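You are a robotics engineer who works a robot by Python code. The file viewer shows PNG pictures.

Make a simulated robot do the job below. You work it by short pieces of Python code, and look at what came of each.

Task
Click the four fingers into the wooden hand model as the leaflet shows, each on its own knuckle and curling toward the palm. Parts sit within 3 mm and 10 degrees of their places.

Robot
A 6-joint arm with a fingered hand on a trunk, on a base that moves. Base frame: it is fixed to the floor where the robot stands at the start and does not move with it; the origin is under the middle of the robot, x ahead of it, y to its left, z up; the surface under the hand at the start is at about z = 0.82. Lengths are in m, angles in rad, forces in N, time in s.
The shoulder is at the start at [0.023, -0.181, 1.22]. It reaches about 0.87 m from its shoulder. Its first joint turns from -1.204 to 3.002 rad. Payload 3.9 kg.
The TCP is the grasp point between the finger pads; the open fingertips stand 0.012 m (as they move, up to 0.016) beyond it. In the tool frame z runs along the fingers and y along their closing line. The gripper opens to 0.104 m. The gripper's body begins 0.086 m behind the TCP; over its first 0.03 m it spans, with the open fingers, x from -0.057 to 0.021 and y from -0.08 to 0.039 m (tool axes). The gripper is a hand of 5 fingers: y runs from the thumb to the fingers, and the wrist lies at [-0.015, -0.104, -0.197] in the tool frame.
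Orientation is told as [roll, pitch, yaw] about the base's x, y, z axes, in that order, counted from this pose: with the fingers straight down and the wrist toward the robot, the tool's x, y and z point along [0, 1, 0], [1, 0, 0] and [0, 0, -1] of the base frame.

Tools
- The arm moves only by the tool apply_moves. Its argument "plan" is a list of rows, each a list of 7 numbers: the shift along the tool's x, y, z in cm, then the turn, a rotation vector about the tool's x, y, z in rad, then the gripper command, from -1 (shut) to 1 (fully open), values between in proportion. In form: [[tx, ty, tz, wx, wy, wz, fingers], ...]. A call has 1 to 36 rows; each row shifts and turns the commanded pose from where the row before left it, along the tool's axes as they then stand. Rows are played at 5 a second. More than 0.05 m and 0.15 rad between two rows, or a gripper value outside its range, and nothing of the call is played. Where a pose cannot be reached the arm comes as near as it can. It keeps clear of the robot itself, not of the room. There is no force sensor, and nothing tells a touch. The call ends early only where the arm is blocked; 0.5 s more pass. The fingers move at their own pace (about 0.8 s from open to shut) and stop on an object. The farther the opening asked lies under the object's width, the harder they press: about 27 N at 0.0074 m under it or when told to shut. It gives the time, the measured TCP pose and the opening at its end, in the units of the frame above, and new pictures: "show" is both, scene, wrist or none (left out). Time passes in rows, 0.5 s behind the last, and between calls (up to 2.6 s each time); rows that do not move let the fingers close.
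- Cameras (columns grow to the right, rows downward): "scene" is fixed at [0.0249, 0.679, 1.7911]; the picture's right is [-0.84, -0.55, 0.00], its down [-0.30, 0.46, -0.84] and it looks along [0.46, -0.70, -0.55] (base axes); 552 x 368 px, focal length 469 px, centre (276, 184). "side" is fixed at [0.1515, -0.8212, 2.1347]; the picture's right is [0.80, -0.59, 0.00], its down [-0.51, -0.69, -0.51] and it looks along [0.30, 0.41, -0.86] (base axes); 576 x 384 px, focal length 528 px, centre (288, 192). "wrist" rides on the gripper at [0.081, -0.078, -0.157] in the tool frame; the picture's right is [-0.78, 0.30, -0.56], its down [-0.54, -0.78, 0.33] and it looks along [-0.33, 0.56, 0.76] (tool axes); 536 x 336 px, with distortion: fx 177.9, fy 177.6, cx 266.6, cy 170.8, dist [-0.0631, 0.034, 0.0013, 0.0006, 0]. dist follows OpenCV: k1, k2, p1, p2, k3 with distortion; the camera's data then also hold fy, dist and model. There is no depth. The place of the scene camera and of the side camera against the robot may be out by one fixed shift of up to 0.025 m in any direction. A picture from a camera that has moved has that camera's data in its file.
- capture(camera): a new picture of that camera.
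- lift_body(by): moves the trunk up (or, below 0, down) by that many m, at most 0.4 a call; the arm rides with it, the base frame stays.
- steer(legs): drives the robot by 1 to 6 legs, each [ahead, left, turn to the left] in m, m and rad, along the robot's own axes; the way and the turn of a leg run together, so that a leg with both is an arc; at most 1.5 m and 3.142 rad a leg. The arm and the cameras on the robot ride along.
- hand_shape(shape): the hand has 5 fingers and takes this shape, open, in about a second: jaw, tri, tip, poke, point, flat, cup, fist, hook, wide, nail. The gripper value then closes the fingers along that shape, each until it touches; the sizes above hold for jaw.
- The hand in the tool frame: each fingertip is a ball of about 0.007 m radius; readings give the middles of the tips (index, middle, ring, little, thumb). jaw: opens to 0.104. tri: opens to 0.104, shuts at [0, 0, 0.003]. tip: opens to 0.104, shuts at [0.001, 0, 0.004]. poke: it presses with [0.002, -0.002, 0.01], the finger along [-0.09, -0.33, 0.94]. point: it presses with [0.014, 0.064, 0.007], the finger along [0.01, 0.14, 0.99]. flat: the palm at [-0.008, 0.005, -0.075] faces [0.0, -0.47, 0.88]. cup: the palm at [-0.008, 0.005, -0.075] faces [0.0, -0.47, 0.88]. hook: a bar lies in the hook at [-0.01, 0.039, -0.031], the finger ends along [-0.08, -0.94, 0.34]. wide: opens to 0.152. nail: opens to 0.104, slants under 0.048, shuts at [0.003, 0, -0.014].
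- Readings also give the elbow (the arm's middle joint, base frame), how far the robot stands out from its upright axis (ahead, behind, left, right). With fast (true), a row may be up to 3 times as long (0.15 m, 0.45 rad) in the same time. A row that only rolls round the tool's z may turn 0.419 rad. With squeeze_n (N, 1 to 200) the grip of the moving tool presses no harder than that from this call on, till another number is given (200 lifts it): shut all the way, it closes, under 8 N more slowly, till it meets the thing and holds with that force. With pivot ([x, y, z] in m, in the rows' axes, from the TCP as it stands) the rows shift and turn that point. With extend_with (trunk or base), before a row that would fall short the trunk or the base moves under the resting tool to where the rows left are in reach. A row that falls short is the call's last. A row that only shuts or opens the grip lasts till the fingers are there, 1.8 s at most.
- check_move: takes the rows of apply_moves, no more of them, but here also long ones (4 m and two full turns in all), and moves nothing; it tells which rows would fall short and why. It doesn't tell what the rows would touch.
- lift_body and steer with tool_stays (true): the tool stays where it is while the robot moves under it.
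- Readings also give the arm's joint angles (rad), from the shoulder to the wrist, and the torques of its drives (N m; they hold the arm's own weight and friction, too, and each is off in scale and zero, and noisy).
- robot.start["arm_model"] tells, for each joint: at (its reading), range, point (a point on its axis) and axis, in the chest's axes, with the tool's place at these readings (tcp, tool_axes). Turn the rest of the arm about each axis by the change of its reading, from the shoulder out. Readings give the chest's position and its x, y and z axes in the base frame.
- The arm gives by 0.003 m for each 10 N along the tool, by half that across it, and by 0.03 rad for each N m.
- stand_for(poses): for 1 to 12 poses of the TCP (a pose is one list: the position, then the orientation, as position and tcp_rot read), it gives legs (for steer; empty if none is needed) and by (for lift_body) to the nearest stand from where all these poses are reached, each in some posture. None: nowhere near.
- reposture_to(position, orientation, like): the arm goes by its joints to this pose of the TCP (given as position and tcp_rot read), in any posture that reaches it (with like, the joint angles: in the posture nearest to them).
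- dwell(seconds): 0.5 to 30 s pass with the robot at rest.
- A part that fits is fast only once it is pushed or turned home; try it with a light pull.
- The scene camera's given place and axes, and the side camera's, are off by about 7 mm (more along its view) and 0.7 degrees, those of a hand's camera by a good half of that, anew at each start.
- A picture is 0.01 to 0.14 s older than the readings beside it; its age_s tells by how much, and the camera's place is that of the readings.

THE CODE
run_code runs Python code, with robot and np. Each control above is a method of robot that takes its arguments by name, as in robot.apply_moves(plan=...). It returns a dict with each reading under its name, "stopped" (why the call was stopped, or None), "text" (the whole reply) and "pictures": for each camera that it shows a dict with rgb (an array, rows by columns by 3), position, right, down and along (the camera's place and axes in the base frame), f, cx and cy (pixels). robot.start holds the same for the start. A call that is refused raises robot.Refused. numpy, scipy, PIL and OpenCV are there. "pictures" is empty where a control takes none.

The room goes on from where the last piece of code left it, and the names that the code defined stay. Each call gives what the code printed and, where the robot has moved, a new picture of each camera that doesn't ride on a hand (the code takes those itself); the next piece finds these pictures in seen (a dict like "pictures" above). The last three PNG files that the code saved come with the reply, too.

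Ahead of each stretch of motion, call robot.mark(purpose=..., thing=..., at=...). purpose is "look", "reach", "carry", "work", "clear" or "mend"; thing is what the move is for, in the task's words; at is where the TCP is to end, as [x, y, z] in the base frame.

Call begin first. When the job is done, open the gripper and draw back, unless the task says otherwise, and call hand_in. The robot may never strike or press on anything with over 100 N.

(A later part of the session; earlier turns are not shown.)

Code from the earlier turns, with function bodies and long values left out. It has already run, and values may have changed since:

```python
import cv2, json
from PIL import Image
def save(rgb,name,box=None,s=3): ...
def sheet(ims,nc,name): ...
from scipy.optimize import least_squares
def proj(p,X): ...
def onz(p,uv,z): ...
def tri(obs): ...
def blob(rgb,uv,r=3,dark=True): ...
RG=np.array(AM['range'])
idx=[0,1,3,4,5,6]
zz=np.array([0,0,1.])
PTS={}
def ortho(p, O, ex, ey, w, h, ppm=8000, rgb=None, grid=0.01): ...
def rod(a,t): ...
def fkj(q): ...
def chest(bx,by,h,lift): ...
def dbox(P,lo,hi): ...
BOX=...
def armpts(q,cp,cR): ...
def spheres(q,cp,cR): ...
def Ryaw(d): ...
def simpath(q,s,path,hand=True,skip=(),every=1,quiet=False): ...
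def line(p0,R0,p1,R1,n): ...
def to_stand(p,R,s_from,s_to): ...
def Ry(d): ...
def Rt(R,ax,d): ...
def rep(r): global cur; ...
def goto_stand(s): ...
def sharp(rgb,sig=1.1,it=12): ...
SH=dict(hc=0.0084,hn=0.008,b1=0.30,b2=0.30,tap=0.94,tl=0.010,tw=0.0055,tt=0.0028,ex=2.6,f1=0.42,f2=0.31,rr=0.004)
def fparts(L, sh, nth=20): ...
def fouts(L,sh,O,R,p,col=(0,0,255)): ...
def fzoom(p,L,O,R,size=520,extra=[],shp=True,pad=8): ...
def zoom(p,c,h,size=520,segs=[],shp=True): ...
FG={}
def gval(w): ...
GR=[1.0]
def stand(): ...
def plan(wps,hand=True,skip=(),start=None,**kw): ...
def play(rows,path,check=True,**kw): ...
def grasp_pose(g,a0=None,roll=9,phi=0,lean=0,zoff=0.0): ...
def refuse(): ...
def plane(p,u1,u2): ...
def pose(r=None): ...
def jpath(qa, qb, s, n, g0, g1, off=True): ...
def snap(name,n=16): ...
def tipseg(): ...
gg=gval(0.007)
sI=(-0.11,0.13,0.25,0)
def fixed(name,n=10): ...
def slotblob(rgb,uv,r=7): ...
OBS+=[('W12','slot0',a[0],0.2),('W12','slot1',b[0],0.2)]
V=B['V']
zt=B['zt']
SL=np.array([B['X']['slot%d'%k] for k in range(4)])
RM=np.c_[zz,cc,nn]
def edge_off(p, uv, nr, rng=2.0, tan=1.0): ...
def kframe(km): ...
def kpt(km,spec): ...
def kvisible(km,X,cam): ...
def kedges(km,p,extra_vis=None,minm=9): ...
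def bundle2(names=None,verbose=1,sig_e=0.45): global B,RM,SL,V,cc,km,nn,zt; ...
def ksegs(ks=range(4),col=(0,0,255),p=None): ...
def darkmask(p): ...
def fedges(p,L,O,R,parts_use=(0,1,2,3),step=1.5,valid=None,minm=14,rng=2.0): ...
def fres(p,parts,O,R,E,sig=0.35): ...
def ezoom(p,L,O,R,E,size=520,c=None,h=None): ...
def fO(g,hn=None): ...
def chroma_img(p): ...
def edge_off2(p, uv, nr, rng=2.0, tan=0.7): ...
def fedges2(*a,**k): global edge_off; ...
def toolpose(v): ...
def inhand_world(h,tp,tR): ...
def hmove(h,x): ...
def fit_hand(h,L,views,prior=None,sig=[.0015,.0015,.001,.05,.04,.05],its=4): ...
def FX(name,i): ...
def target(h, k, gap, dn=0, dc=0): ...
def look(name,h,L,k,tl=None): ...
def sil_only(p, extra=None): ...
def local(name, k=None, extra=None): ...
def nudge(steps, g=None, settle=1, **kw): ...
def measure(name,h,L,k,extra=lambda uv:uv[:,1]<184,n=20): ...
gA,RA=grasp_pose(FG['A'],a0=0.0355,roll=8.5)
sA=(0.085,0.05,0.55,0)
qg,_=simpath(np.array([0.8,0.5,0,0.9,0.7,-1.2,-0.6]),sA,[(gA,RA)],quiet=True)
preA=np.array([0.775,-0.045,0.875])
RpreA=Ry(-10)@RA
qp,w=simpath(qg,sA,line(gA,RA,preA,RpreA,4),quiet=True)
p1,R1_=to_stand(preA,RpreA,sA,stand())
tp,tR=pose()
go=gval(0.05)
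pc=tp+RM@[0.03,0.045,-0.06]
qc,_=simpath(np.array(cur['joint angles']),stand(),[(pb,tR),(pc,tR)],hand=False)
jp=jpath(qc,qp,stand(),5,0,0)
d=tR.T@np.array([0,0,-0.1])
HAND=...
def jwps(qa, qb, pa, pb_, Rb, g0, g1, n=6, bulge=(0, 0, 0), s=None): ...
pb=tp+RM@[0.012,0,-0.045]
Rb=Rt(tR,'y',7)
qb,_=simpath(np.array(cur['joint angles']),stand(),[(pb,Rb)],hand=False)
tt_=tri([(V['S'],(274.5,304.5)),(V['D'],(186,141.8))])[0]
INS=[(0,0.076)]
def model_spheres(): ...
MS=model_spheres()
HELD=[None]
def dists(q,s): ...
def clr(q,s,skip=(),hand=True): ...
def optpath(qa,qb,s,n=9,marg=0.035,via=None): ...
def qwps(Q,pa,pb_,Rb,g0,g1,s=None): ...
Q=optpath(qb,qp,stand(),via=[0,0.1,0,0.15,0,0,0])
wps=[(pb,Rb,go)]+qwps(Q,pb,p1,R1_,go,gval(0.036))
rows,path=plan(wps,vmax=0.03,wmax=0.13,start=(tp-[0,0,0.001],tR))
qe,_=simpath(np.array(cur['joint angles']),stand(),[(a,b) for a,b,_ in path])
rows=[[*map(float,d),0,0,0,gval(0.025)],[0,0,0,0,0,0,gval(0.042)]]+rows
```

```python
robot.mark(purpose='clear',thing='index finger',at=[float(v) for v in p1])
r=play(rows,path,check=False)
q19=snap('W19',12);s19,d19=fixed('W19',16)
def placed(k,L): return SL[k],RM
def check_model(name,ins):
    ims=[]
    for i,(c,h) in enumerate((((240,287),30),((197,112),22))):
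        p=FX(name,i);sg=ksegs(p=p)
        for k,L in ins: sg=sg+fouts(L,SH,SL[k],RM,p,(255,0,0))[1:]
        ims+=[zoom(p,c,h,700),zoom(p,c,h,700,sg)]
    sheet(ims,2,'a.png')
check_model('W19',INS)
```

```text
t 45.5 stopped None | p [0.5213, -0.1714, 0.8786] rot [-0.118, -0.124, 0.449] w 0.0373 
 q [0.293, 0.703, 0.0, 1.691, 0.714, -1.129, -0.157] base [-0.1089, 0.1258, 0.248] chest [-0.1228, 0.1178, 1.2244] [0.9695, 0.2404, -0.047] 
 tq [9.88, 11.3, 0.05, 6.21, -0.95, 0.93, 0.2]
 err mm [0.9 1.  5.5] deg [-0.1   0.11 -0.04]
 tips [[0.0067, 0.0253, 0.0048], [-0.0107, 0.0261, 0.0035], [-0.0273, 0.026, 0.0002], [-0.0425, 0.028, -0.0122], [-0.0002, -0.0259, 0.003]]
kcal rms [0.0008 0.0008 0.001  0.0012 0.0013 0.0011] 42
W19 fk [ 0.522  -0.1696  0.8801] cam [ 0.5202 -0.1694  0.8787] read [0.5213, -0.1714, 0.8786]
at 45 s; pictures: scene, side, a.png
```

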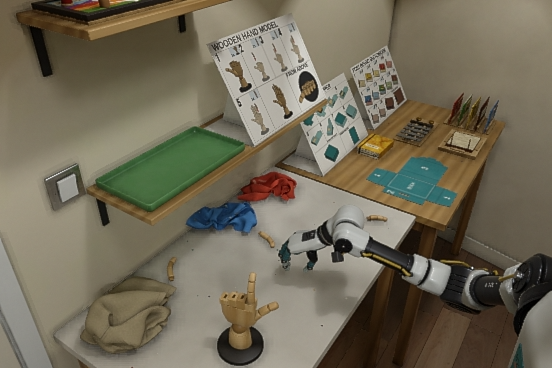

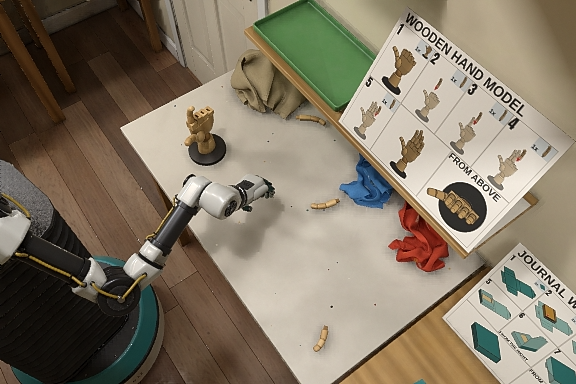

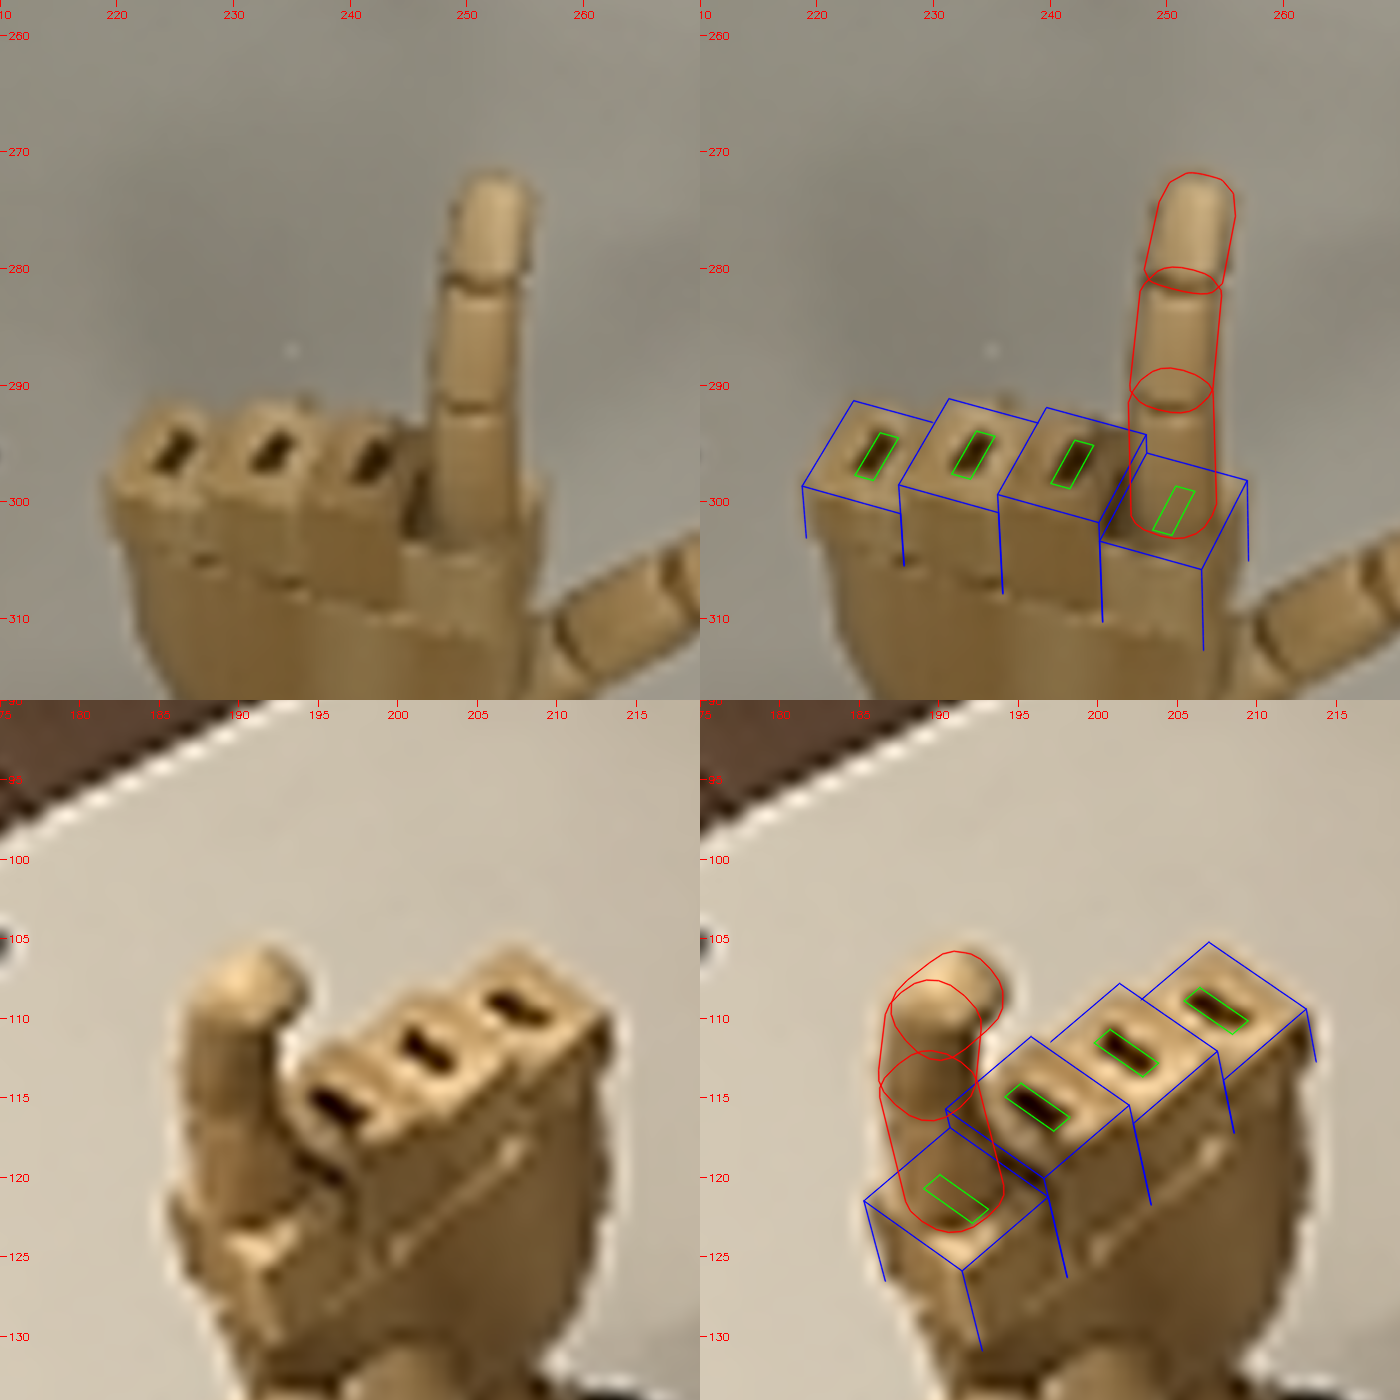

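```python
def tgrid(v,x=0.0):
    tp,tR=toolpose(v);sg=[]
    for z in np.arange(-0.09,0.011,0.01): sg.append((tp+np.array([[x,y,z] for y in np.linspace(-0.05,0.05,11)])@tR.T,(255,0,0) if abs(z)<1e-6 else ((255,255,0) if round(z*100)%5==0 else (0,200,255))))
    for y in np.arange(-0.05,0.051,0.01): sg.append((tp+np.array([[x,y,z] for z in np.linspace(-0.09,0.01,11)])@tR.T,(255,0,0) if abs(y)<1e-6 else (0,200,255)))
    return sg
def tview(v,i,x=0.0,ppm=6000):
    # the plane tool x = const; right = tool z, up = tool y
    tp,tR=toolpose(v);p=V[v] if i==2 else FX(v,i);rgb=sharp(p['rgb']) if i==2 else p['rgb'];rgb=(255*(rgb/255.)**0.7).astype(np.uint8)
    im=ortho(p,tp+tR@[x,0,-0.04],tR[:,2],tR[:,1],0.13,0.12,ppm,rgb=rgb);cv2.line(im,(0,int(0.06*ppm)),(im.shape[1],int(0.06*ppm)),(255,0,0),1);cv2.line(im,(int(0.105*ppm),0),(int(0.105*ppm),im.shape[0]),(255,0,0),1)
    print(v,i,'view dir',(lambda d:d/np.linalg.norm(d))(tR.T@(p['position']-tp)));return im
sheet([tview('W15',1),tview('W12',1),tview('W12',2),tview('W15',0)],2,'a.png')
```

```text
W15 1 view dir [-0.8441 -0.4148 -0.3399]
W12 1 view dir [-0.6551 -0.4514 -0.6059]
W12 2 view dir [ 0.4168 -0.4048 -0.8139]
W15 0 view dir [-0.6388  0.7465 -0.1861]
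at 45 s; pictures: a.png
```

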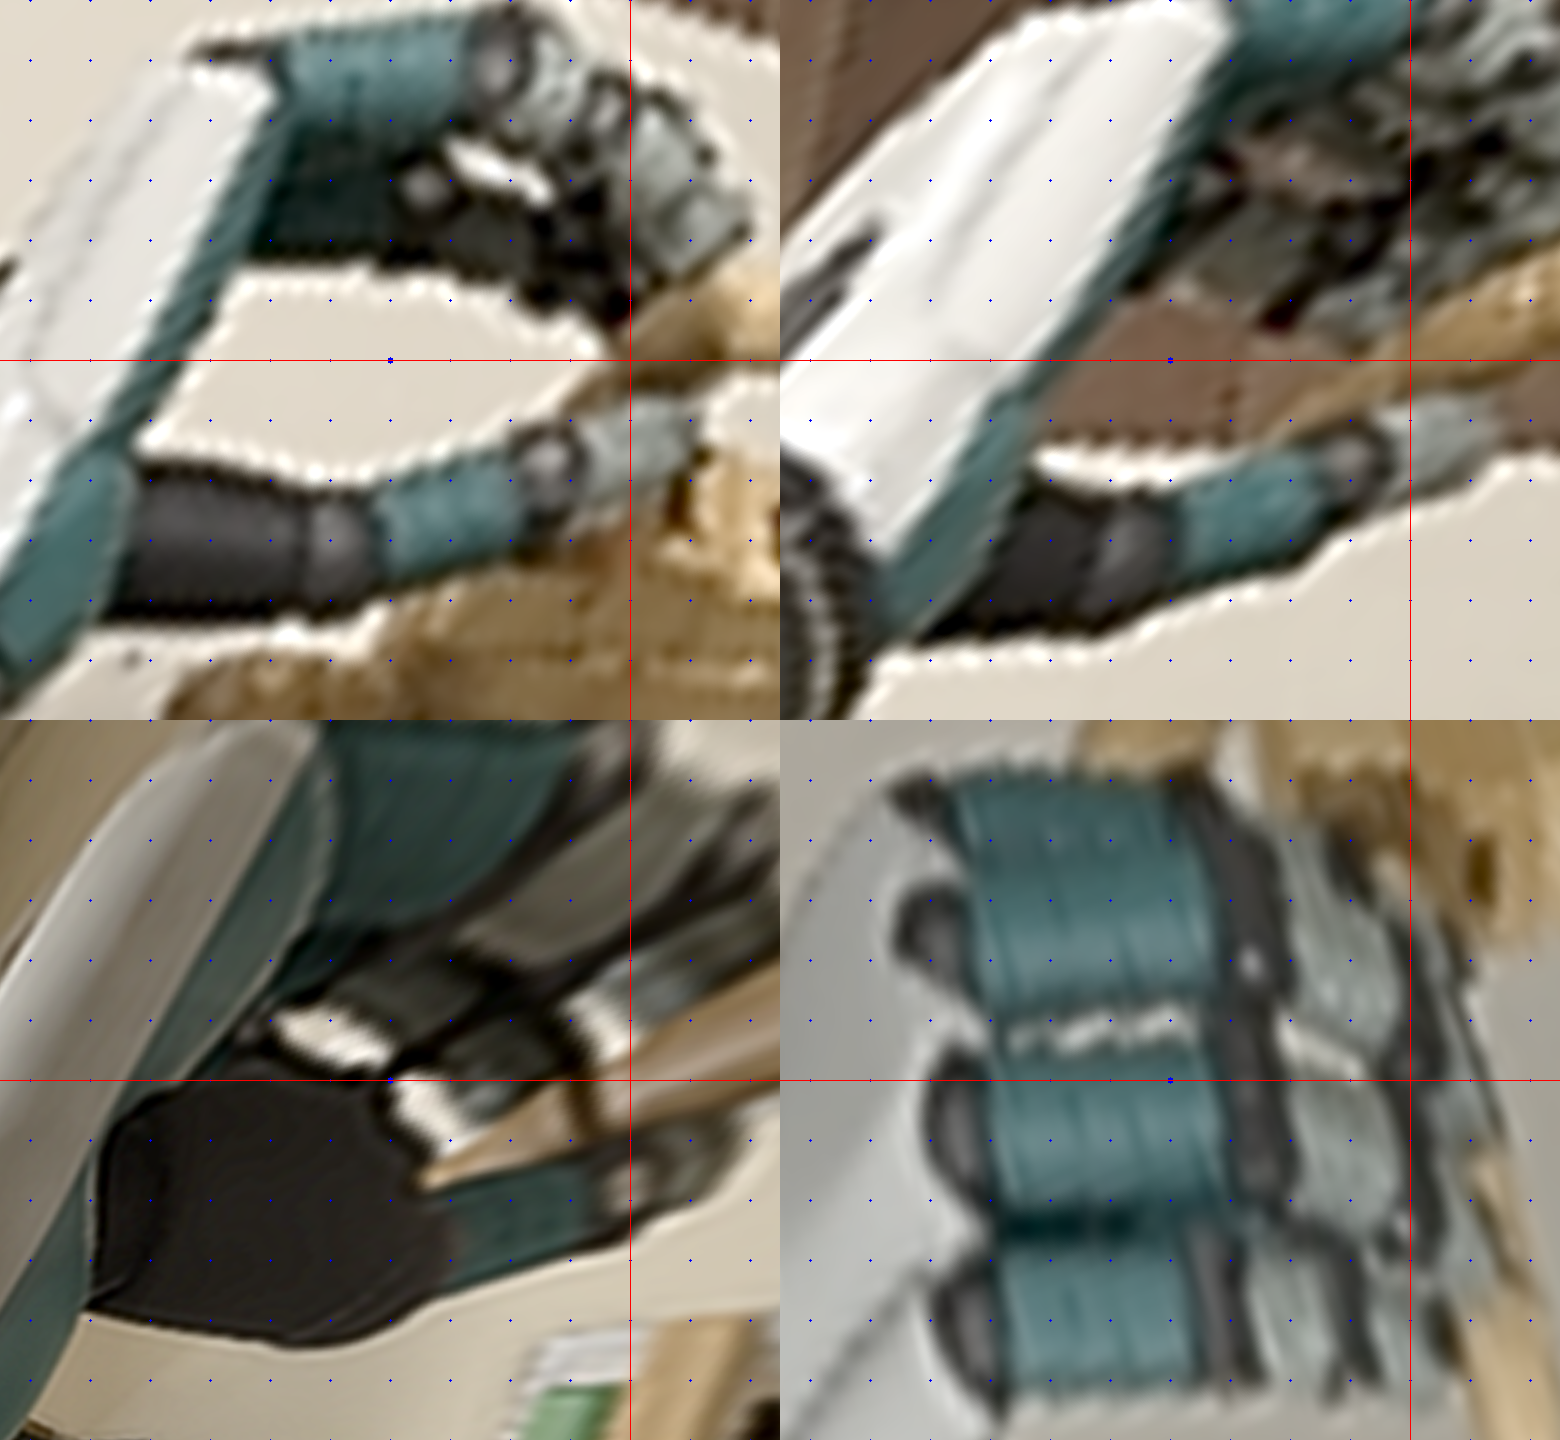

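```python
CAPS={'thumb':[(0,-0.0145,0.003,.007),(0,-0.0195,-0.016,.008),(0,-0.031,-0.048,.010),(0.003,-0.030,-0.08,.014)],
'index':[(0.006,0.011,0.004,.007),(0.007,0.024,-0.007,.0075),(0.01,0.036,-0.028,.008),(0.012,0.033,-0.068,.009)],
'middle':[(-0.011,0.011,0.004,.007),(-0.011,0.026,-0.004,.0075),(-0.01,0.04,-0.025,.008),(-0.008,0.036,-0.068,.009)],
'ring':[(-0.028,0.007,0,.007),(-0.028,0.021,-0.008,.0075),(-0.028,0.036,-0.028,.008),(-0.028,0.034,-0.068,.009)],
'little':[(-0.0435,0.0094,-0.0127,.007),(-0.044,0.021,-0.02,.007),(-0.046,0.032,-0.036,.0075),(-0.047,0.03,-0.07,.008)]}
def capseg(v):
    tp,tR=toolpose(v);return [(tp+tR@np.array(c[:3]),(255,255,0),c[3]) for k in CAPS for c in CAPS[k]]+[(tp+np.array(CAPS[k])[:,:3]@tR.T,(255,0,0)) for k in CAPS]
ims=[]
for v,i,h_ in(('W15',1,24),('W15',0,28),('W12',1,26),('W12',0,30),('W11',0,24),('W12',2,60)):
    p=V[v] if i==2 else FX(v,i);tp_,tR_=toolpose(v);ims.append(zoom(p,proj(p,tp_+tR_@[-0.01,0.005,-0.035])[0],h_,520,capseg(v)))
sheet(ims,3,'a.png')
qn=np.array(cur['joint angles'])
for t in np.linspace(0,1,5):
    s=tuple(np.array(stand())+t*(np.array(sA)-stand()));c=clr(qn,s);print(armpts(qn,*chest(*s))[2].round(3),{k:round(float(v),3) for k,v in c.items()})
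robot.mark(purpose='reach',thing='middle finger',at=[float(v) for v in gA])
r=rep(robot.steer(legs=[goto_stand(sA)]))
q20=snap('W20',20);save(q20['rgb'],'b.png',None,3)
```

```text
[ 0.519 -0.163  0.883] {'table': 0.066, 'shelf': 0.215, 'leaf': 0.241, 'wall': 0.353, 'model': 0.144, 'self': 0.157}
[ 0.588 -0.134  0.883] {'table': 0.066, 'shelf': 0.165, 'leaf': 0.206, 'wall': 0.284, 'model': 0.112, 'self': 0.157}
[ 0.653 -0.103  0.882] {'table': 0.065, 'shelf': 0.13, 'leaf': 0.167, 'wall': 0.219, 'model': 0.106, 'self': 0.157}
[ 0.714 -0.071  0.882] {'table': 0.065, 'shelf': 0.086, 'leaf': 0.128, 'wall': 0.158, 'model': 0.108, 'self': 0.157}
[ 0.771 -0.039  0.881] {'table': 0.064, 'shelf': 0.044, 'leaf': 0.116, 'wall': 0.101, 'model': 0.112, 'self': 0.157}
leg [ 0.1498 -0.1457] 0.30200000000000005
t 47.8 stopped None | p [0.7798, -0.0409, 0.8787] rot [-0.122, -0.125, 0.759] w 0.0373 
 q [0.291, 0.703, 0.0, 1.691, 0.714, -1.127, -0.159] base [0.0893, 0.0484, 0.556] chest [0.0783, 0.0374, 1.223] [0.8504, 0.5241, -0.0468] 
 tq [10.19, 11.15, 0.19, 5.72, -0.94, 0.8, 0.14]
kcal rms [0.0008 0.0008 0.001  0.0012 0.0013 0.0011] 44
W20 fk [ 0.7797 -0.0404  0.8781] cam [ 0.7785 -0.0405  0.8779] read [0.7798, -0.0409, 0.8787]
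at 48 s; pictures: scene, side, a.png, b.png
```

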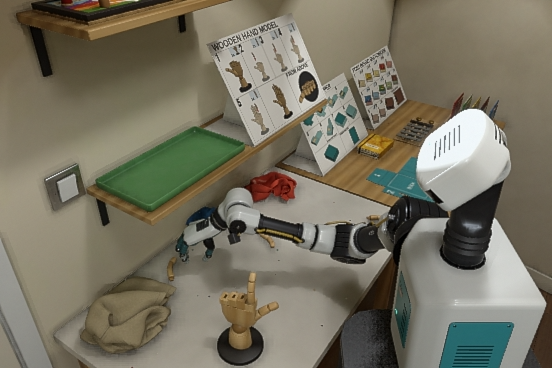

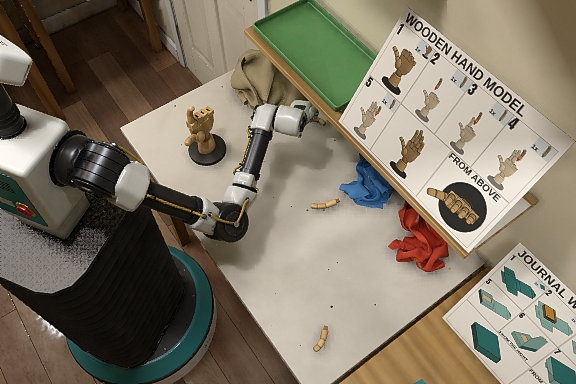

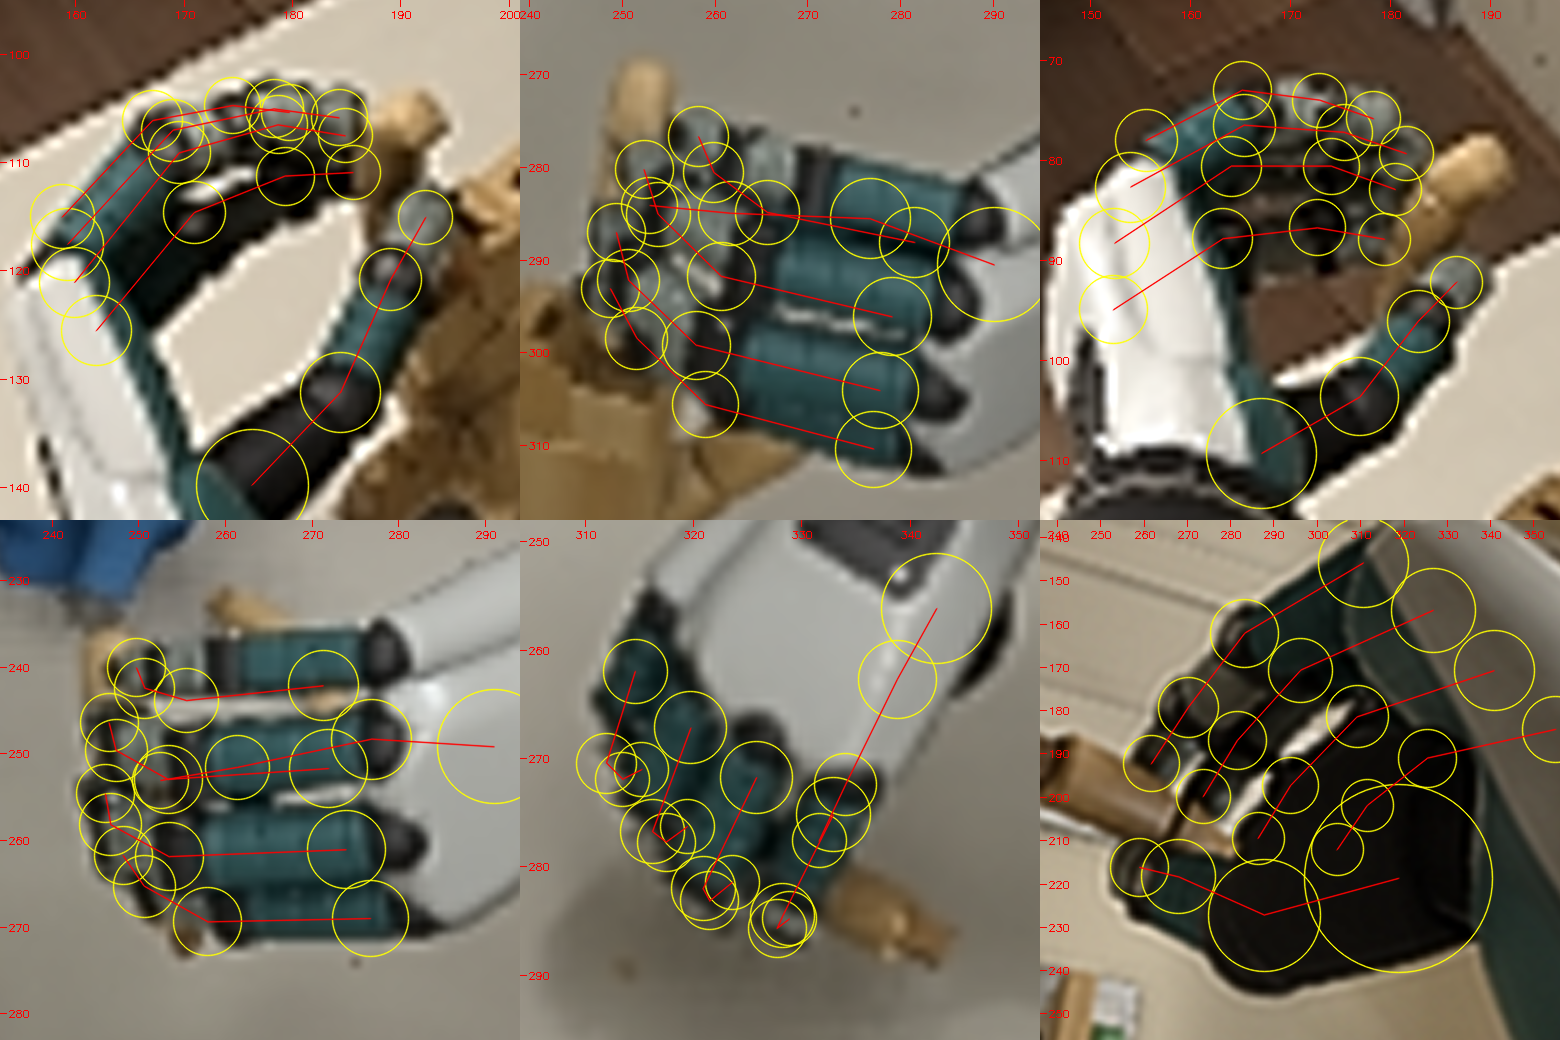

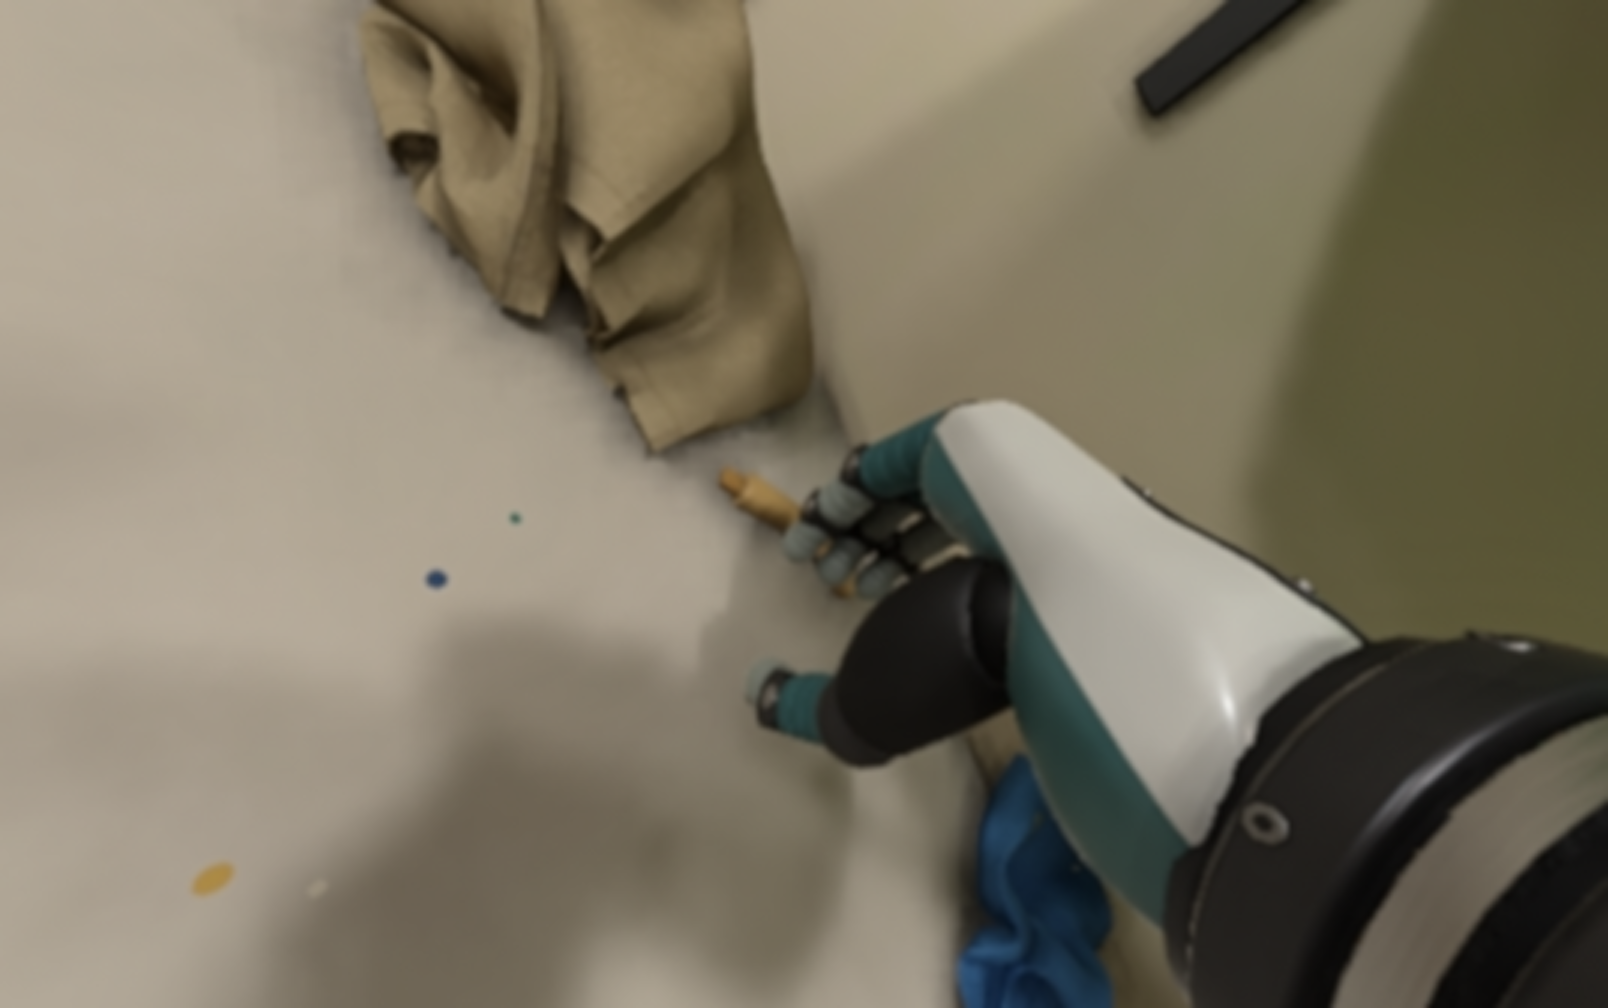

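```python
CAPS.update({'index':[(0.006,0.011,0.004,.007),(0.007,0.023,-0.009,.0075),(0.009,0.032,-0.033,.0085),(0.011,0.028,-0.078,.009)],
'middle':[(-0.011,0.011,0.004,.007),(-0.011,0.024,-0.007,.0075),(-0.011,0.036,-0.031,.0085),(-0.009,0.031,-0.078,.009)],
'ring':[(-0.028,0.007,0,.007),(-0.028,0.020,-0.011,.0075),(-0.029,0.033,-0.034,.0085),(-0.028,0.029,-0.078,.009)],
'little':[(-0.0435,0.0094,-0.0127,.007),(-0.044,0.020,-0.022,.007),(-0.046,0.029,-0.042,.0075),(-0.047,0.025,-0.08,.008)]})
for n,uv,rr in(('c2',(145.2,192.6),5),('c3',(171.5,172.4),3),('c5',(70.6,292.6),9)):
    u=blob(q20['rgb'],uv,rr)[0];print(n,u,proj(q20,PTS[n][0]));OBS.append(('W20',n,u,0.3 if rr<9 else 0.6))
bundle2(verbose=0)
def fit_lying(g,views,its=4):
    g=np.array(g,float)
    for it in range(its):
        Es=[fedges2(p,g[3],*fO(g),parts_use=pu,valid=vf) for p,pu,vf in views]
        g[:3]=least_squares(lambda x:np.concatenate([fres(p,fparts(g[3],SH)[0],*fO(x),E)-0.4 for (p,_,_),E in zip(views,Es)]),g[:3],x_scale=[.001,.001,.02],loss='soft_l1').x
    print(g);return g,Es
vs=[(V['W20'],(0,1),lambda P:P[:,0]<262),(V['W6'],(0,1,2,3),None),(V['D'],(0,1,2,3),None),(V['S'],(0,1,2,3),None)]
FG['A'],Es=fit_lying(FG['A'],vs)
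gA,RA=grasp_pose(FG['A'],a0=0.0355,roll=8.5);gA[2]=0.8303;print(gA)
rows,path=plan([(gA+[-0.022,-0.012,0.027],Ry(-3)@RA,GR[0]),(gA+[-0.002,-0.001,0.02],RA,GR[0]),(gA+[0,0,0.008],RA,GR[0])],vmax=0.02,wmax=0.08)
print(robot.check_move(plan=rows)['text'])
sheet([ezoom(p,0.0875,*fO(FG['A']),E,400) for (p,_,_),E in zip(vs,Es)],4,'a.png')
```

```text
c2 [145.0659 192.6332] [[145.0888 192.5767]]
c3 [171.325  172.3517] [[171.5536 172.4101]]
c5 [ 70.4039 292.6082] [[ 70.4026 292.0081]]
cost 64.7 538 zt 0.8202 wrist [0.     0.0014 0.0049 0.0001 0.0001 0.0037] 
 km [0.4915 0.0844 0.2462 0.0212 0.0121 0.9907 0.9958 0.9907 0.9827] dz 0.00040699525954248115 
 sd [0.0006 0.0006 0.0036 0.0001 0.0001 0.0005 0.0005 0.0005 0.0006]
[ 0.8241  0.0223 -0.6837  0.0875]
[ 0.8516 -0.0001  0.8303]
6 rows [ 0.8   0.47  0.95  0.63 -1.17 -0.49] {'mg': 0.79, 'sv': 0.059, 'e': 0.0, 'table': 0.023, 'shelf': 0.034, 'wall': 0.012}
every row is in reach
fingertips at the last pose, as now bent (base frame): [[0.867, 0.021, 0.834], [0.878, 0.008, 0.834], [0.889, -0.003, 0.837], [0.902, -0.013, 0.85], [0.833, -0.018, 0.835]]
at 48 s; pictures: scene, side, a.png
```

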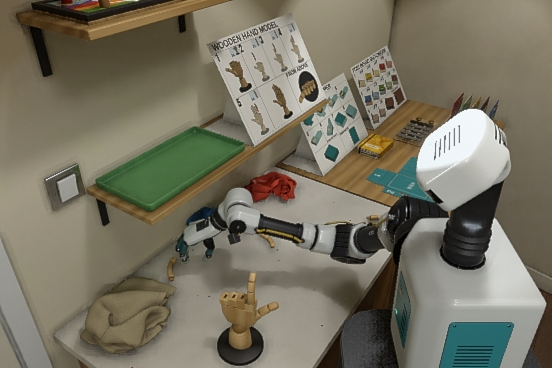

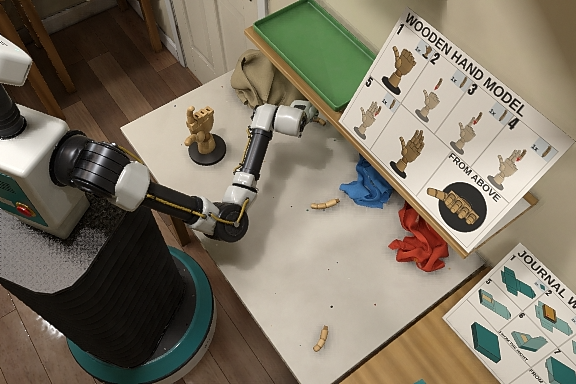

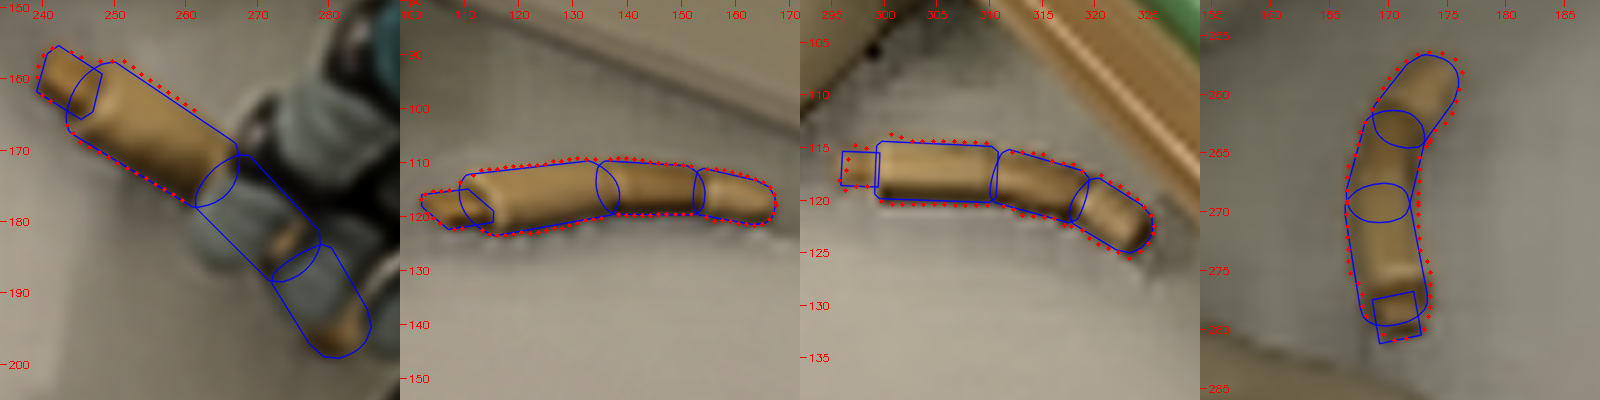

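```python
wx=[onz(V['W20'],u,zt)[0] for u in((278,130),(326,255))]+[onz(V['W6'],u,zt)[0] for u in((150,95),(200,113))];print('wall x',wx)
assert min(wx)>0.938
r=play(rows,path,check=False)
tp,tR=pose();rows,path=plan([(gA,RA,GR[0])],vmax=0.005,ease=False);rows.append([0,0,0,0,0,0,GR[0]])
r=play(rows,path,check=False)
q21=snap('W21',16)
Image.fromarray(fzoom(q21,0.0875,*fO(FG['A']),size=800,extra=tipseg(),pad=18)).save('b.png')
```

```text
wall x [np.float64(0.9511553300363231), np.float64(0.9403385090229426), np.float64(0.9478293107139215), np.float64(0.9533400217823313)]
t 49.5 stopped None | p [0.852, -0.0002, 0.8376] rot [0.001, 0.0, 0.738] w 0.0373 
 q [0.773, 0.464, 0.0, 1.005, 0.625, -1.189, -0.463] base [0.0892, 0.0484, 0.556] chest [0.0778, 0.039, 1.2232] [0.8504, 0.524, -0.0477] 
 tq [15.5, 7.9, 0.19, 6.86, -0.63, 0.72, 0.12]
 err mm [-2.   2.  -0.4] deg [0.08 0.08 0.14]
 tips [[0.0067, 0.0253, 0.0048], [-0.0107, 0.0261, 0.0035], [-0.0273, 0.026, 0.0002], [-0.0425, 0.028, -0.0122], [-0.0002, -0.0259, 0.003]]
2 rows [ 0.8   0.46  0.92  0.64 -1.15 -0.5 ] {'mg': 0.85, 'sv': 0.057, 'e': 0.0, 'table': 0.015, 'shelf': 0.048, 'wall': 0.012}
t 50.4 stopped None | p [0.8544, -0.0008, 0.8323] rot [0.001, -0.003, 0.739] w 0.0373 
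 q [0.785, 0.464, 0.0, 0.962, 0.632, -1.162, -0.489] base [0.0892, 0.0484, 0.556] chest [0.0788, 0.039, 1.223] [0.8504, 0.524, -0.0472] 
 tq [14.97, 7.12, 0.14, 5.68, -0.72, 0.67, 0.03]
 err mm [ 2.7 -0.9  1.3] deg [ 0.13 -0.17  0.16]
 tips [[0.0067, 0.0253, 0.0048], [-0.0107, 0.0261, 0.0035], [-0.0273, 0.026, 0.0002], [-0.0425, 0.028, -0.0122], [-0.0002, -0.0259, 0.003]]
kcal rms [0.0008 0.0008 0.001  0.0011 0.0013 0.0011] 46
W21 fk [ 0.8542 -0.0009  0.8317] cam [ 0.8528 -0.0003  0.8316] read [0.8544, -0.0008, 0.8323]
at 50 s; pictures: scene, side, b.png
```

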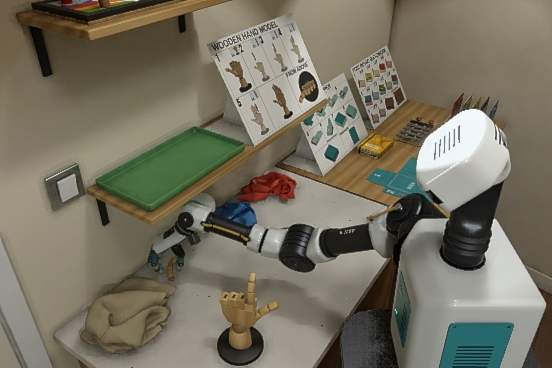

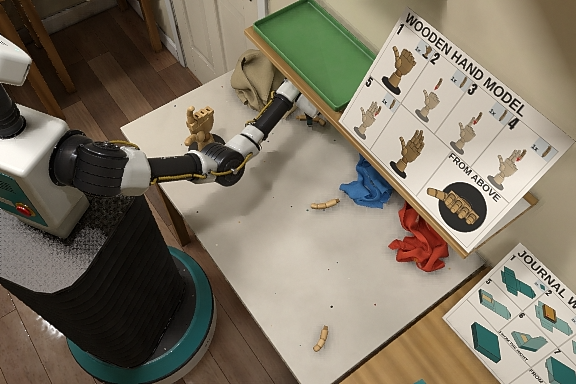

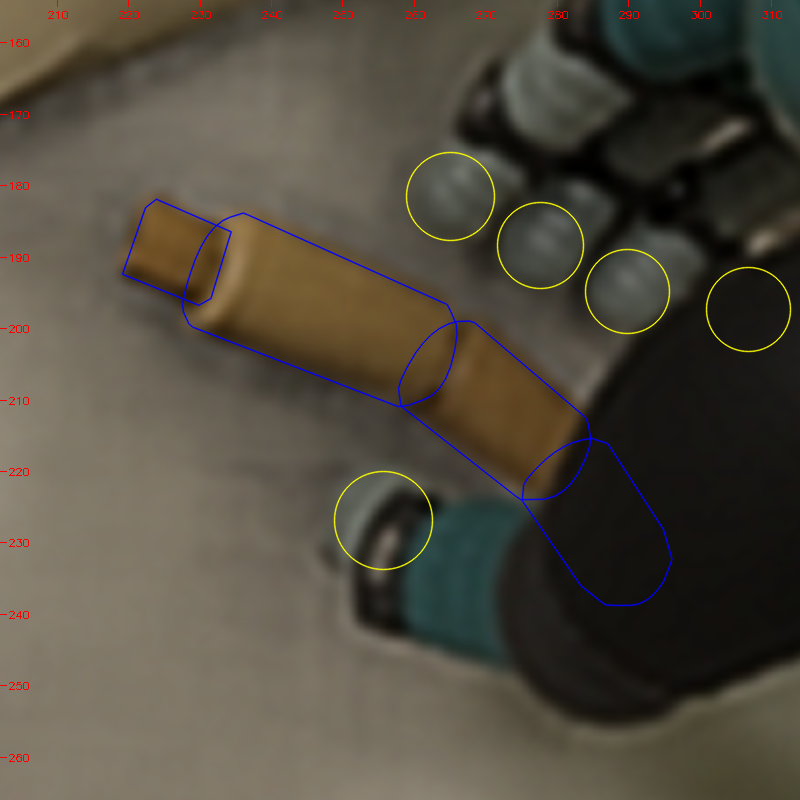

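```python
def close_and_lift(shift,lift,Rl,name):
    tp,tR=pose();d=tR.T@np.array(shift)*100
    rows=[[*map(float,d),0,0,0,gval(0.026)],[0,0,0,0,0,0,gval(0.017)],[0,0,0,0,0,0,gg],[0,0,0,0,0,0,gg]]
    r=rep(robot.apply_moves(plan=rows,squeeze_n=16));GR[0]=gg;print(r['fingertips'])
    qa=snap(name+'a',10)
    robot.mark(purpose='carry',thing=CARRY[0],at=CARRY[1])
    tp,tR=pose()
    rows,path=plan([(tp+[0,0,0.009],tR,gg),(tp+lift,Rl@tR,gg)],vmax=0.007)
    r=play(rows,path,check=False);qb=snap(name+'b',12)
    sheet([zoom(q,(252,203),38,700) for q in(qa,qb)],2,'a.png')
CARRY=['middle finger',[0.508,0.089,1.031]]
close_and_lift([-0.0016,0.0004,-0.001],[-0.012,-0.006,0.018],Ry(-2),'W22')
```

```text
t 52.1 stopped None | p [0.8533, -0.0013, 0.8322] rot [-0.001, -0.003, 0.739] w 0.0168 
 q [0.778, 0.464, 0.0, 0.974, 0.632, -1.162, -0.482] base [0.0892, 0.0484, 0.556] chest [0.0792, 0.0388, 1.223] [0.8504, 0.524, -0.0473] 
 tq [13.26, 6.59, 0.16, 5.96, -0.4, 0.19, 0.18]
[[0.006, 0.0144, 0.0028], [-0.011, 0.0133, 0.0034], [-0.0263, 0.0104, 0.0005], [-0.0429, 0.0124, -0.0123], [0.001, -0.0117, 0.0005]]
kcal rms [0.0008 0.0008 0.001  0.0013 0.0013 0.0011] 48
W22a fk [ 0.8535 -0.0005  0.8317] cam [ 0.8529 -0.0008  0.8303] read [0.8533, -0.0013, 0.8322]
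5 rows [ 0.7   0.5   1.12  0.66 -1.19 -0.42] {'mg': 0.82, 'sv': 0.057, 'e': 0.0001, 'table': 0.02, 'shelf': 0.039, 'wall': 0.011}
t 53.6 stopped None | p [0.8406, -0.007, 0.8455] rot [-0.025, -0.028, 0.74] w 0.0144 
 q [0.675, 0.496, 0.0, 1.169, 0.637, -1.201, -0.401] base [0.0892, 0.0484, 0.556] chest [0.0791, 0.0384, 1.224] [0.8504, 0.524, -0.0476] 
 tq [15.5, 8.79, 0.15, 6.62, -0.52, 0.64, 0.13]
 err mm [-1.5  0.  -2.2] deg [-0.26  0.13 -0.18]
 tips [[0.0067, 0.0129, 0.0046], [-0.0094, 0.0132, 0.0027], [-0.0289, 0.0124, 0.0006], [-0.0429, 0.0124, -0.0123], [-0.0002, -0.0112, 0.0018]]
kcal rms [0.0008 0.0008 0.001  0.0012 0.0012 0.0011] 50
W22b fk [ 0.8401 -0.0066  0.8472] cam [ 0.8401 -0.0066  0.8461] read [0.8406, -0.007, 0.8455]
at 54 s; pictures: scene, side, a.png
```

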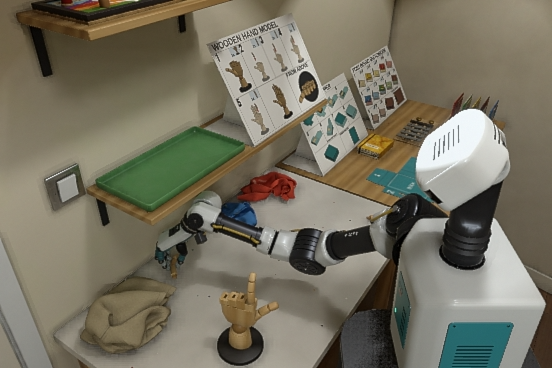

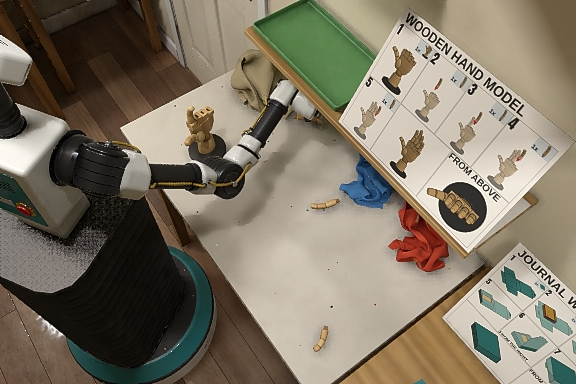

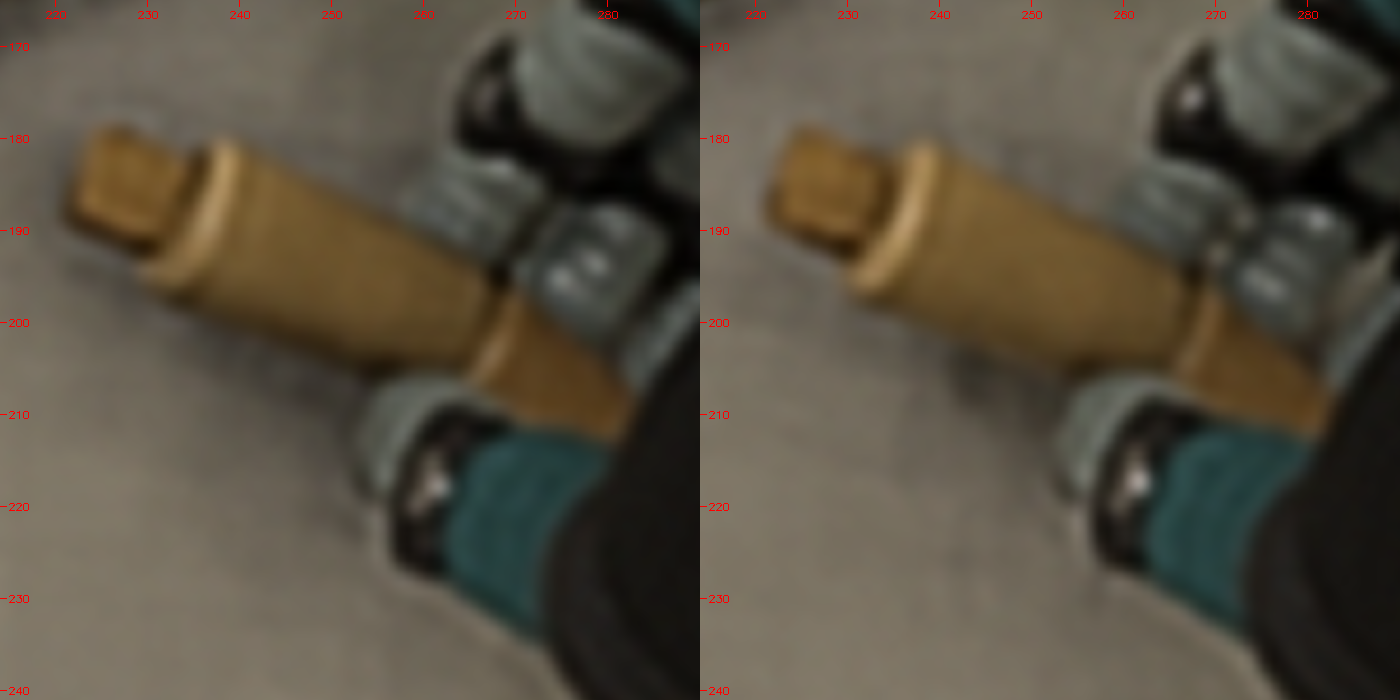

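```python
HELD[0]=1
rows,path=plan([([0.80,-0.035,0.866],Ry(-7)@Ryaw(46),gg),([0.765,-0.06,0.885],Ry(-12)@Ryaw(56),gg)],vmax=0.025,wmax=0.1)
qe,_=simpath(np.array(cur['joint angles']),stand(),[(a,b) for a,b,_ in path],quiet=True)
for t in np.linspace(0,1,4):
    s=tuple(np.array(stand())+t*(np.array(sI)-stand()));c=clr(qe,s);print(armpts(qe,*chest(*s))[2].round(3),min(c,key=c.get),round(min(c.values()),3))
r=play(rows,path)
r=rep(robot.steer(legs=[goto_stand(sI)]))
q23=snap('W23',20);s23,d23=fixed('W23');tp,tR=pose()
sheet([zoom(q23,(252,203),38,520),zoom(s23,proj(s23,tp)[0],26,520),zoom(d23,proj(d23,tp)[0],26,520)],3,'a.png');save(q23['rgb'],'b.png',None,2)
```

```text
6 rows [ 0.21  0.87  1.71  0.99 -1.05 -0.39] {'mg': 0.81, 'sv': 0.069, 'e': 0.0, 'table': 0.037, 'shelf': 0.036, 'wall': 0.034}
[ 0.765 -0.06   0.885] shelf 0.036
[ 0.684 -0.101  0.884] table 0.066
[ 0.596 -0.14   0.884] table 0.065
[ 0.502 -0.177  0.883] table 0.064
check: every row is in reach
fingertips at the last pose, as now bent (base frame): [[0.769, -0.046, 0.882], [0.782, -0.055, 0.886], [0.795, -0.067, 0.892], [0.805, -0.074, 0.906], [0.76, -0.07, 0.882]]
t 55.3 stopped None | p [0.7643, -0.0607, 0.8854] rot [-0.174, -0.121, 0.984] w 0.0143 
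 q [0.202, 0.864, 0.0, 1.733, 0.974, -1.052, -0.367] base [0.0892, 0.0484, 0.556] chest [0.0781, 0.0353, 1.2221] [0.8504, 0.5242, -0.0465] 
 tq [9.79, 13.0, 0.04, 4.64, -0.69, 0.84, 0.12]
 err mm [-0.2 -1.6 -2.7] deg [ 0.18 -0.14 -0.16]
 tips [[0.0067, 0.0129, 0.0046], [-0.011, 0.0129, 0.0032], [-0.0277, 0.0107, 0.0006], [-0.0429, 0.0124, -0.0123], [-0.0002, -0.0112, 0.0018]]
leg [-0.1518  0.1538] -0.30600000000000005
t 57.7 stopped None | p [0.502, -0.1731, 0.8834] rot [-0.174, -0.112, 0.683] w 0.0152 
 q [0.208, 0.86, 0.0, 1.731, 0.97, -1.063, -0.368] base [-0.1067, 0.1322, 0.255] chest [-0.1229, 0.1241, 1.2233] [0.9679, 0.2471, -0.047] 
 tq [9.93, 12.49, 0.05, 4.94, -0.69, 0.84, 0.15]
kcal rms [0.0009 0.0007 0.001  0.0012 0.0012 0.0011] 52
W23 fk [ 0.5034 -0.1731  0.8833] cam [ 0.5011 -0.1723  0.8816] read [0.502, -0.1731, 0.8834]
at 58 s; pictures: scene, side, a.png, b.png
```

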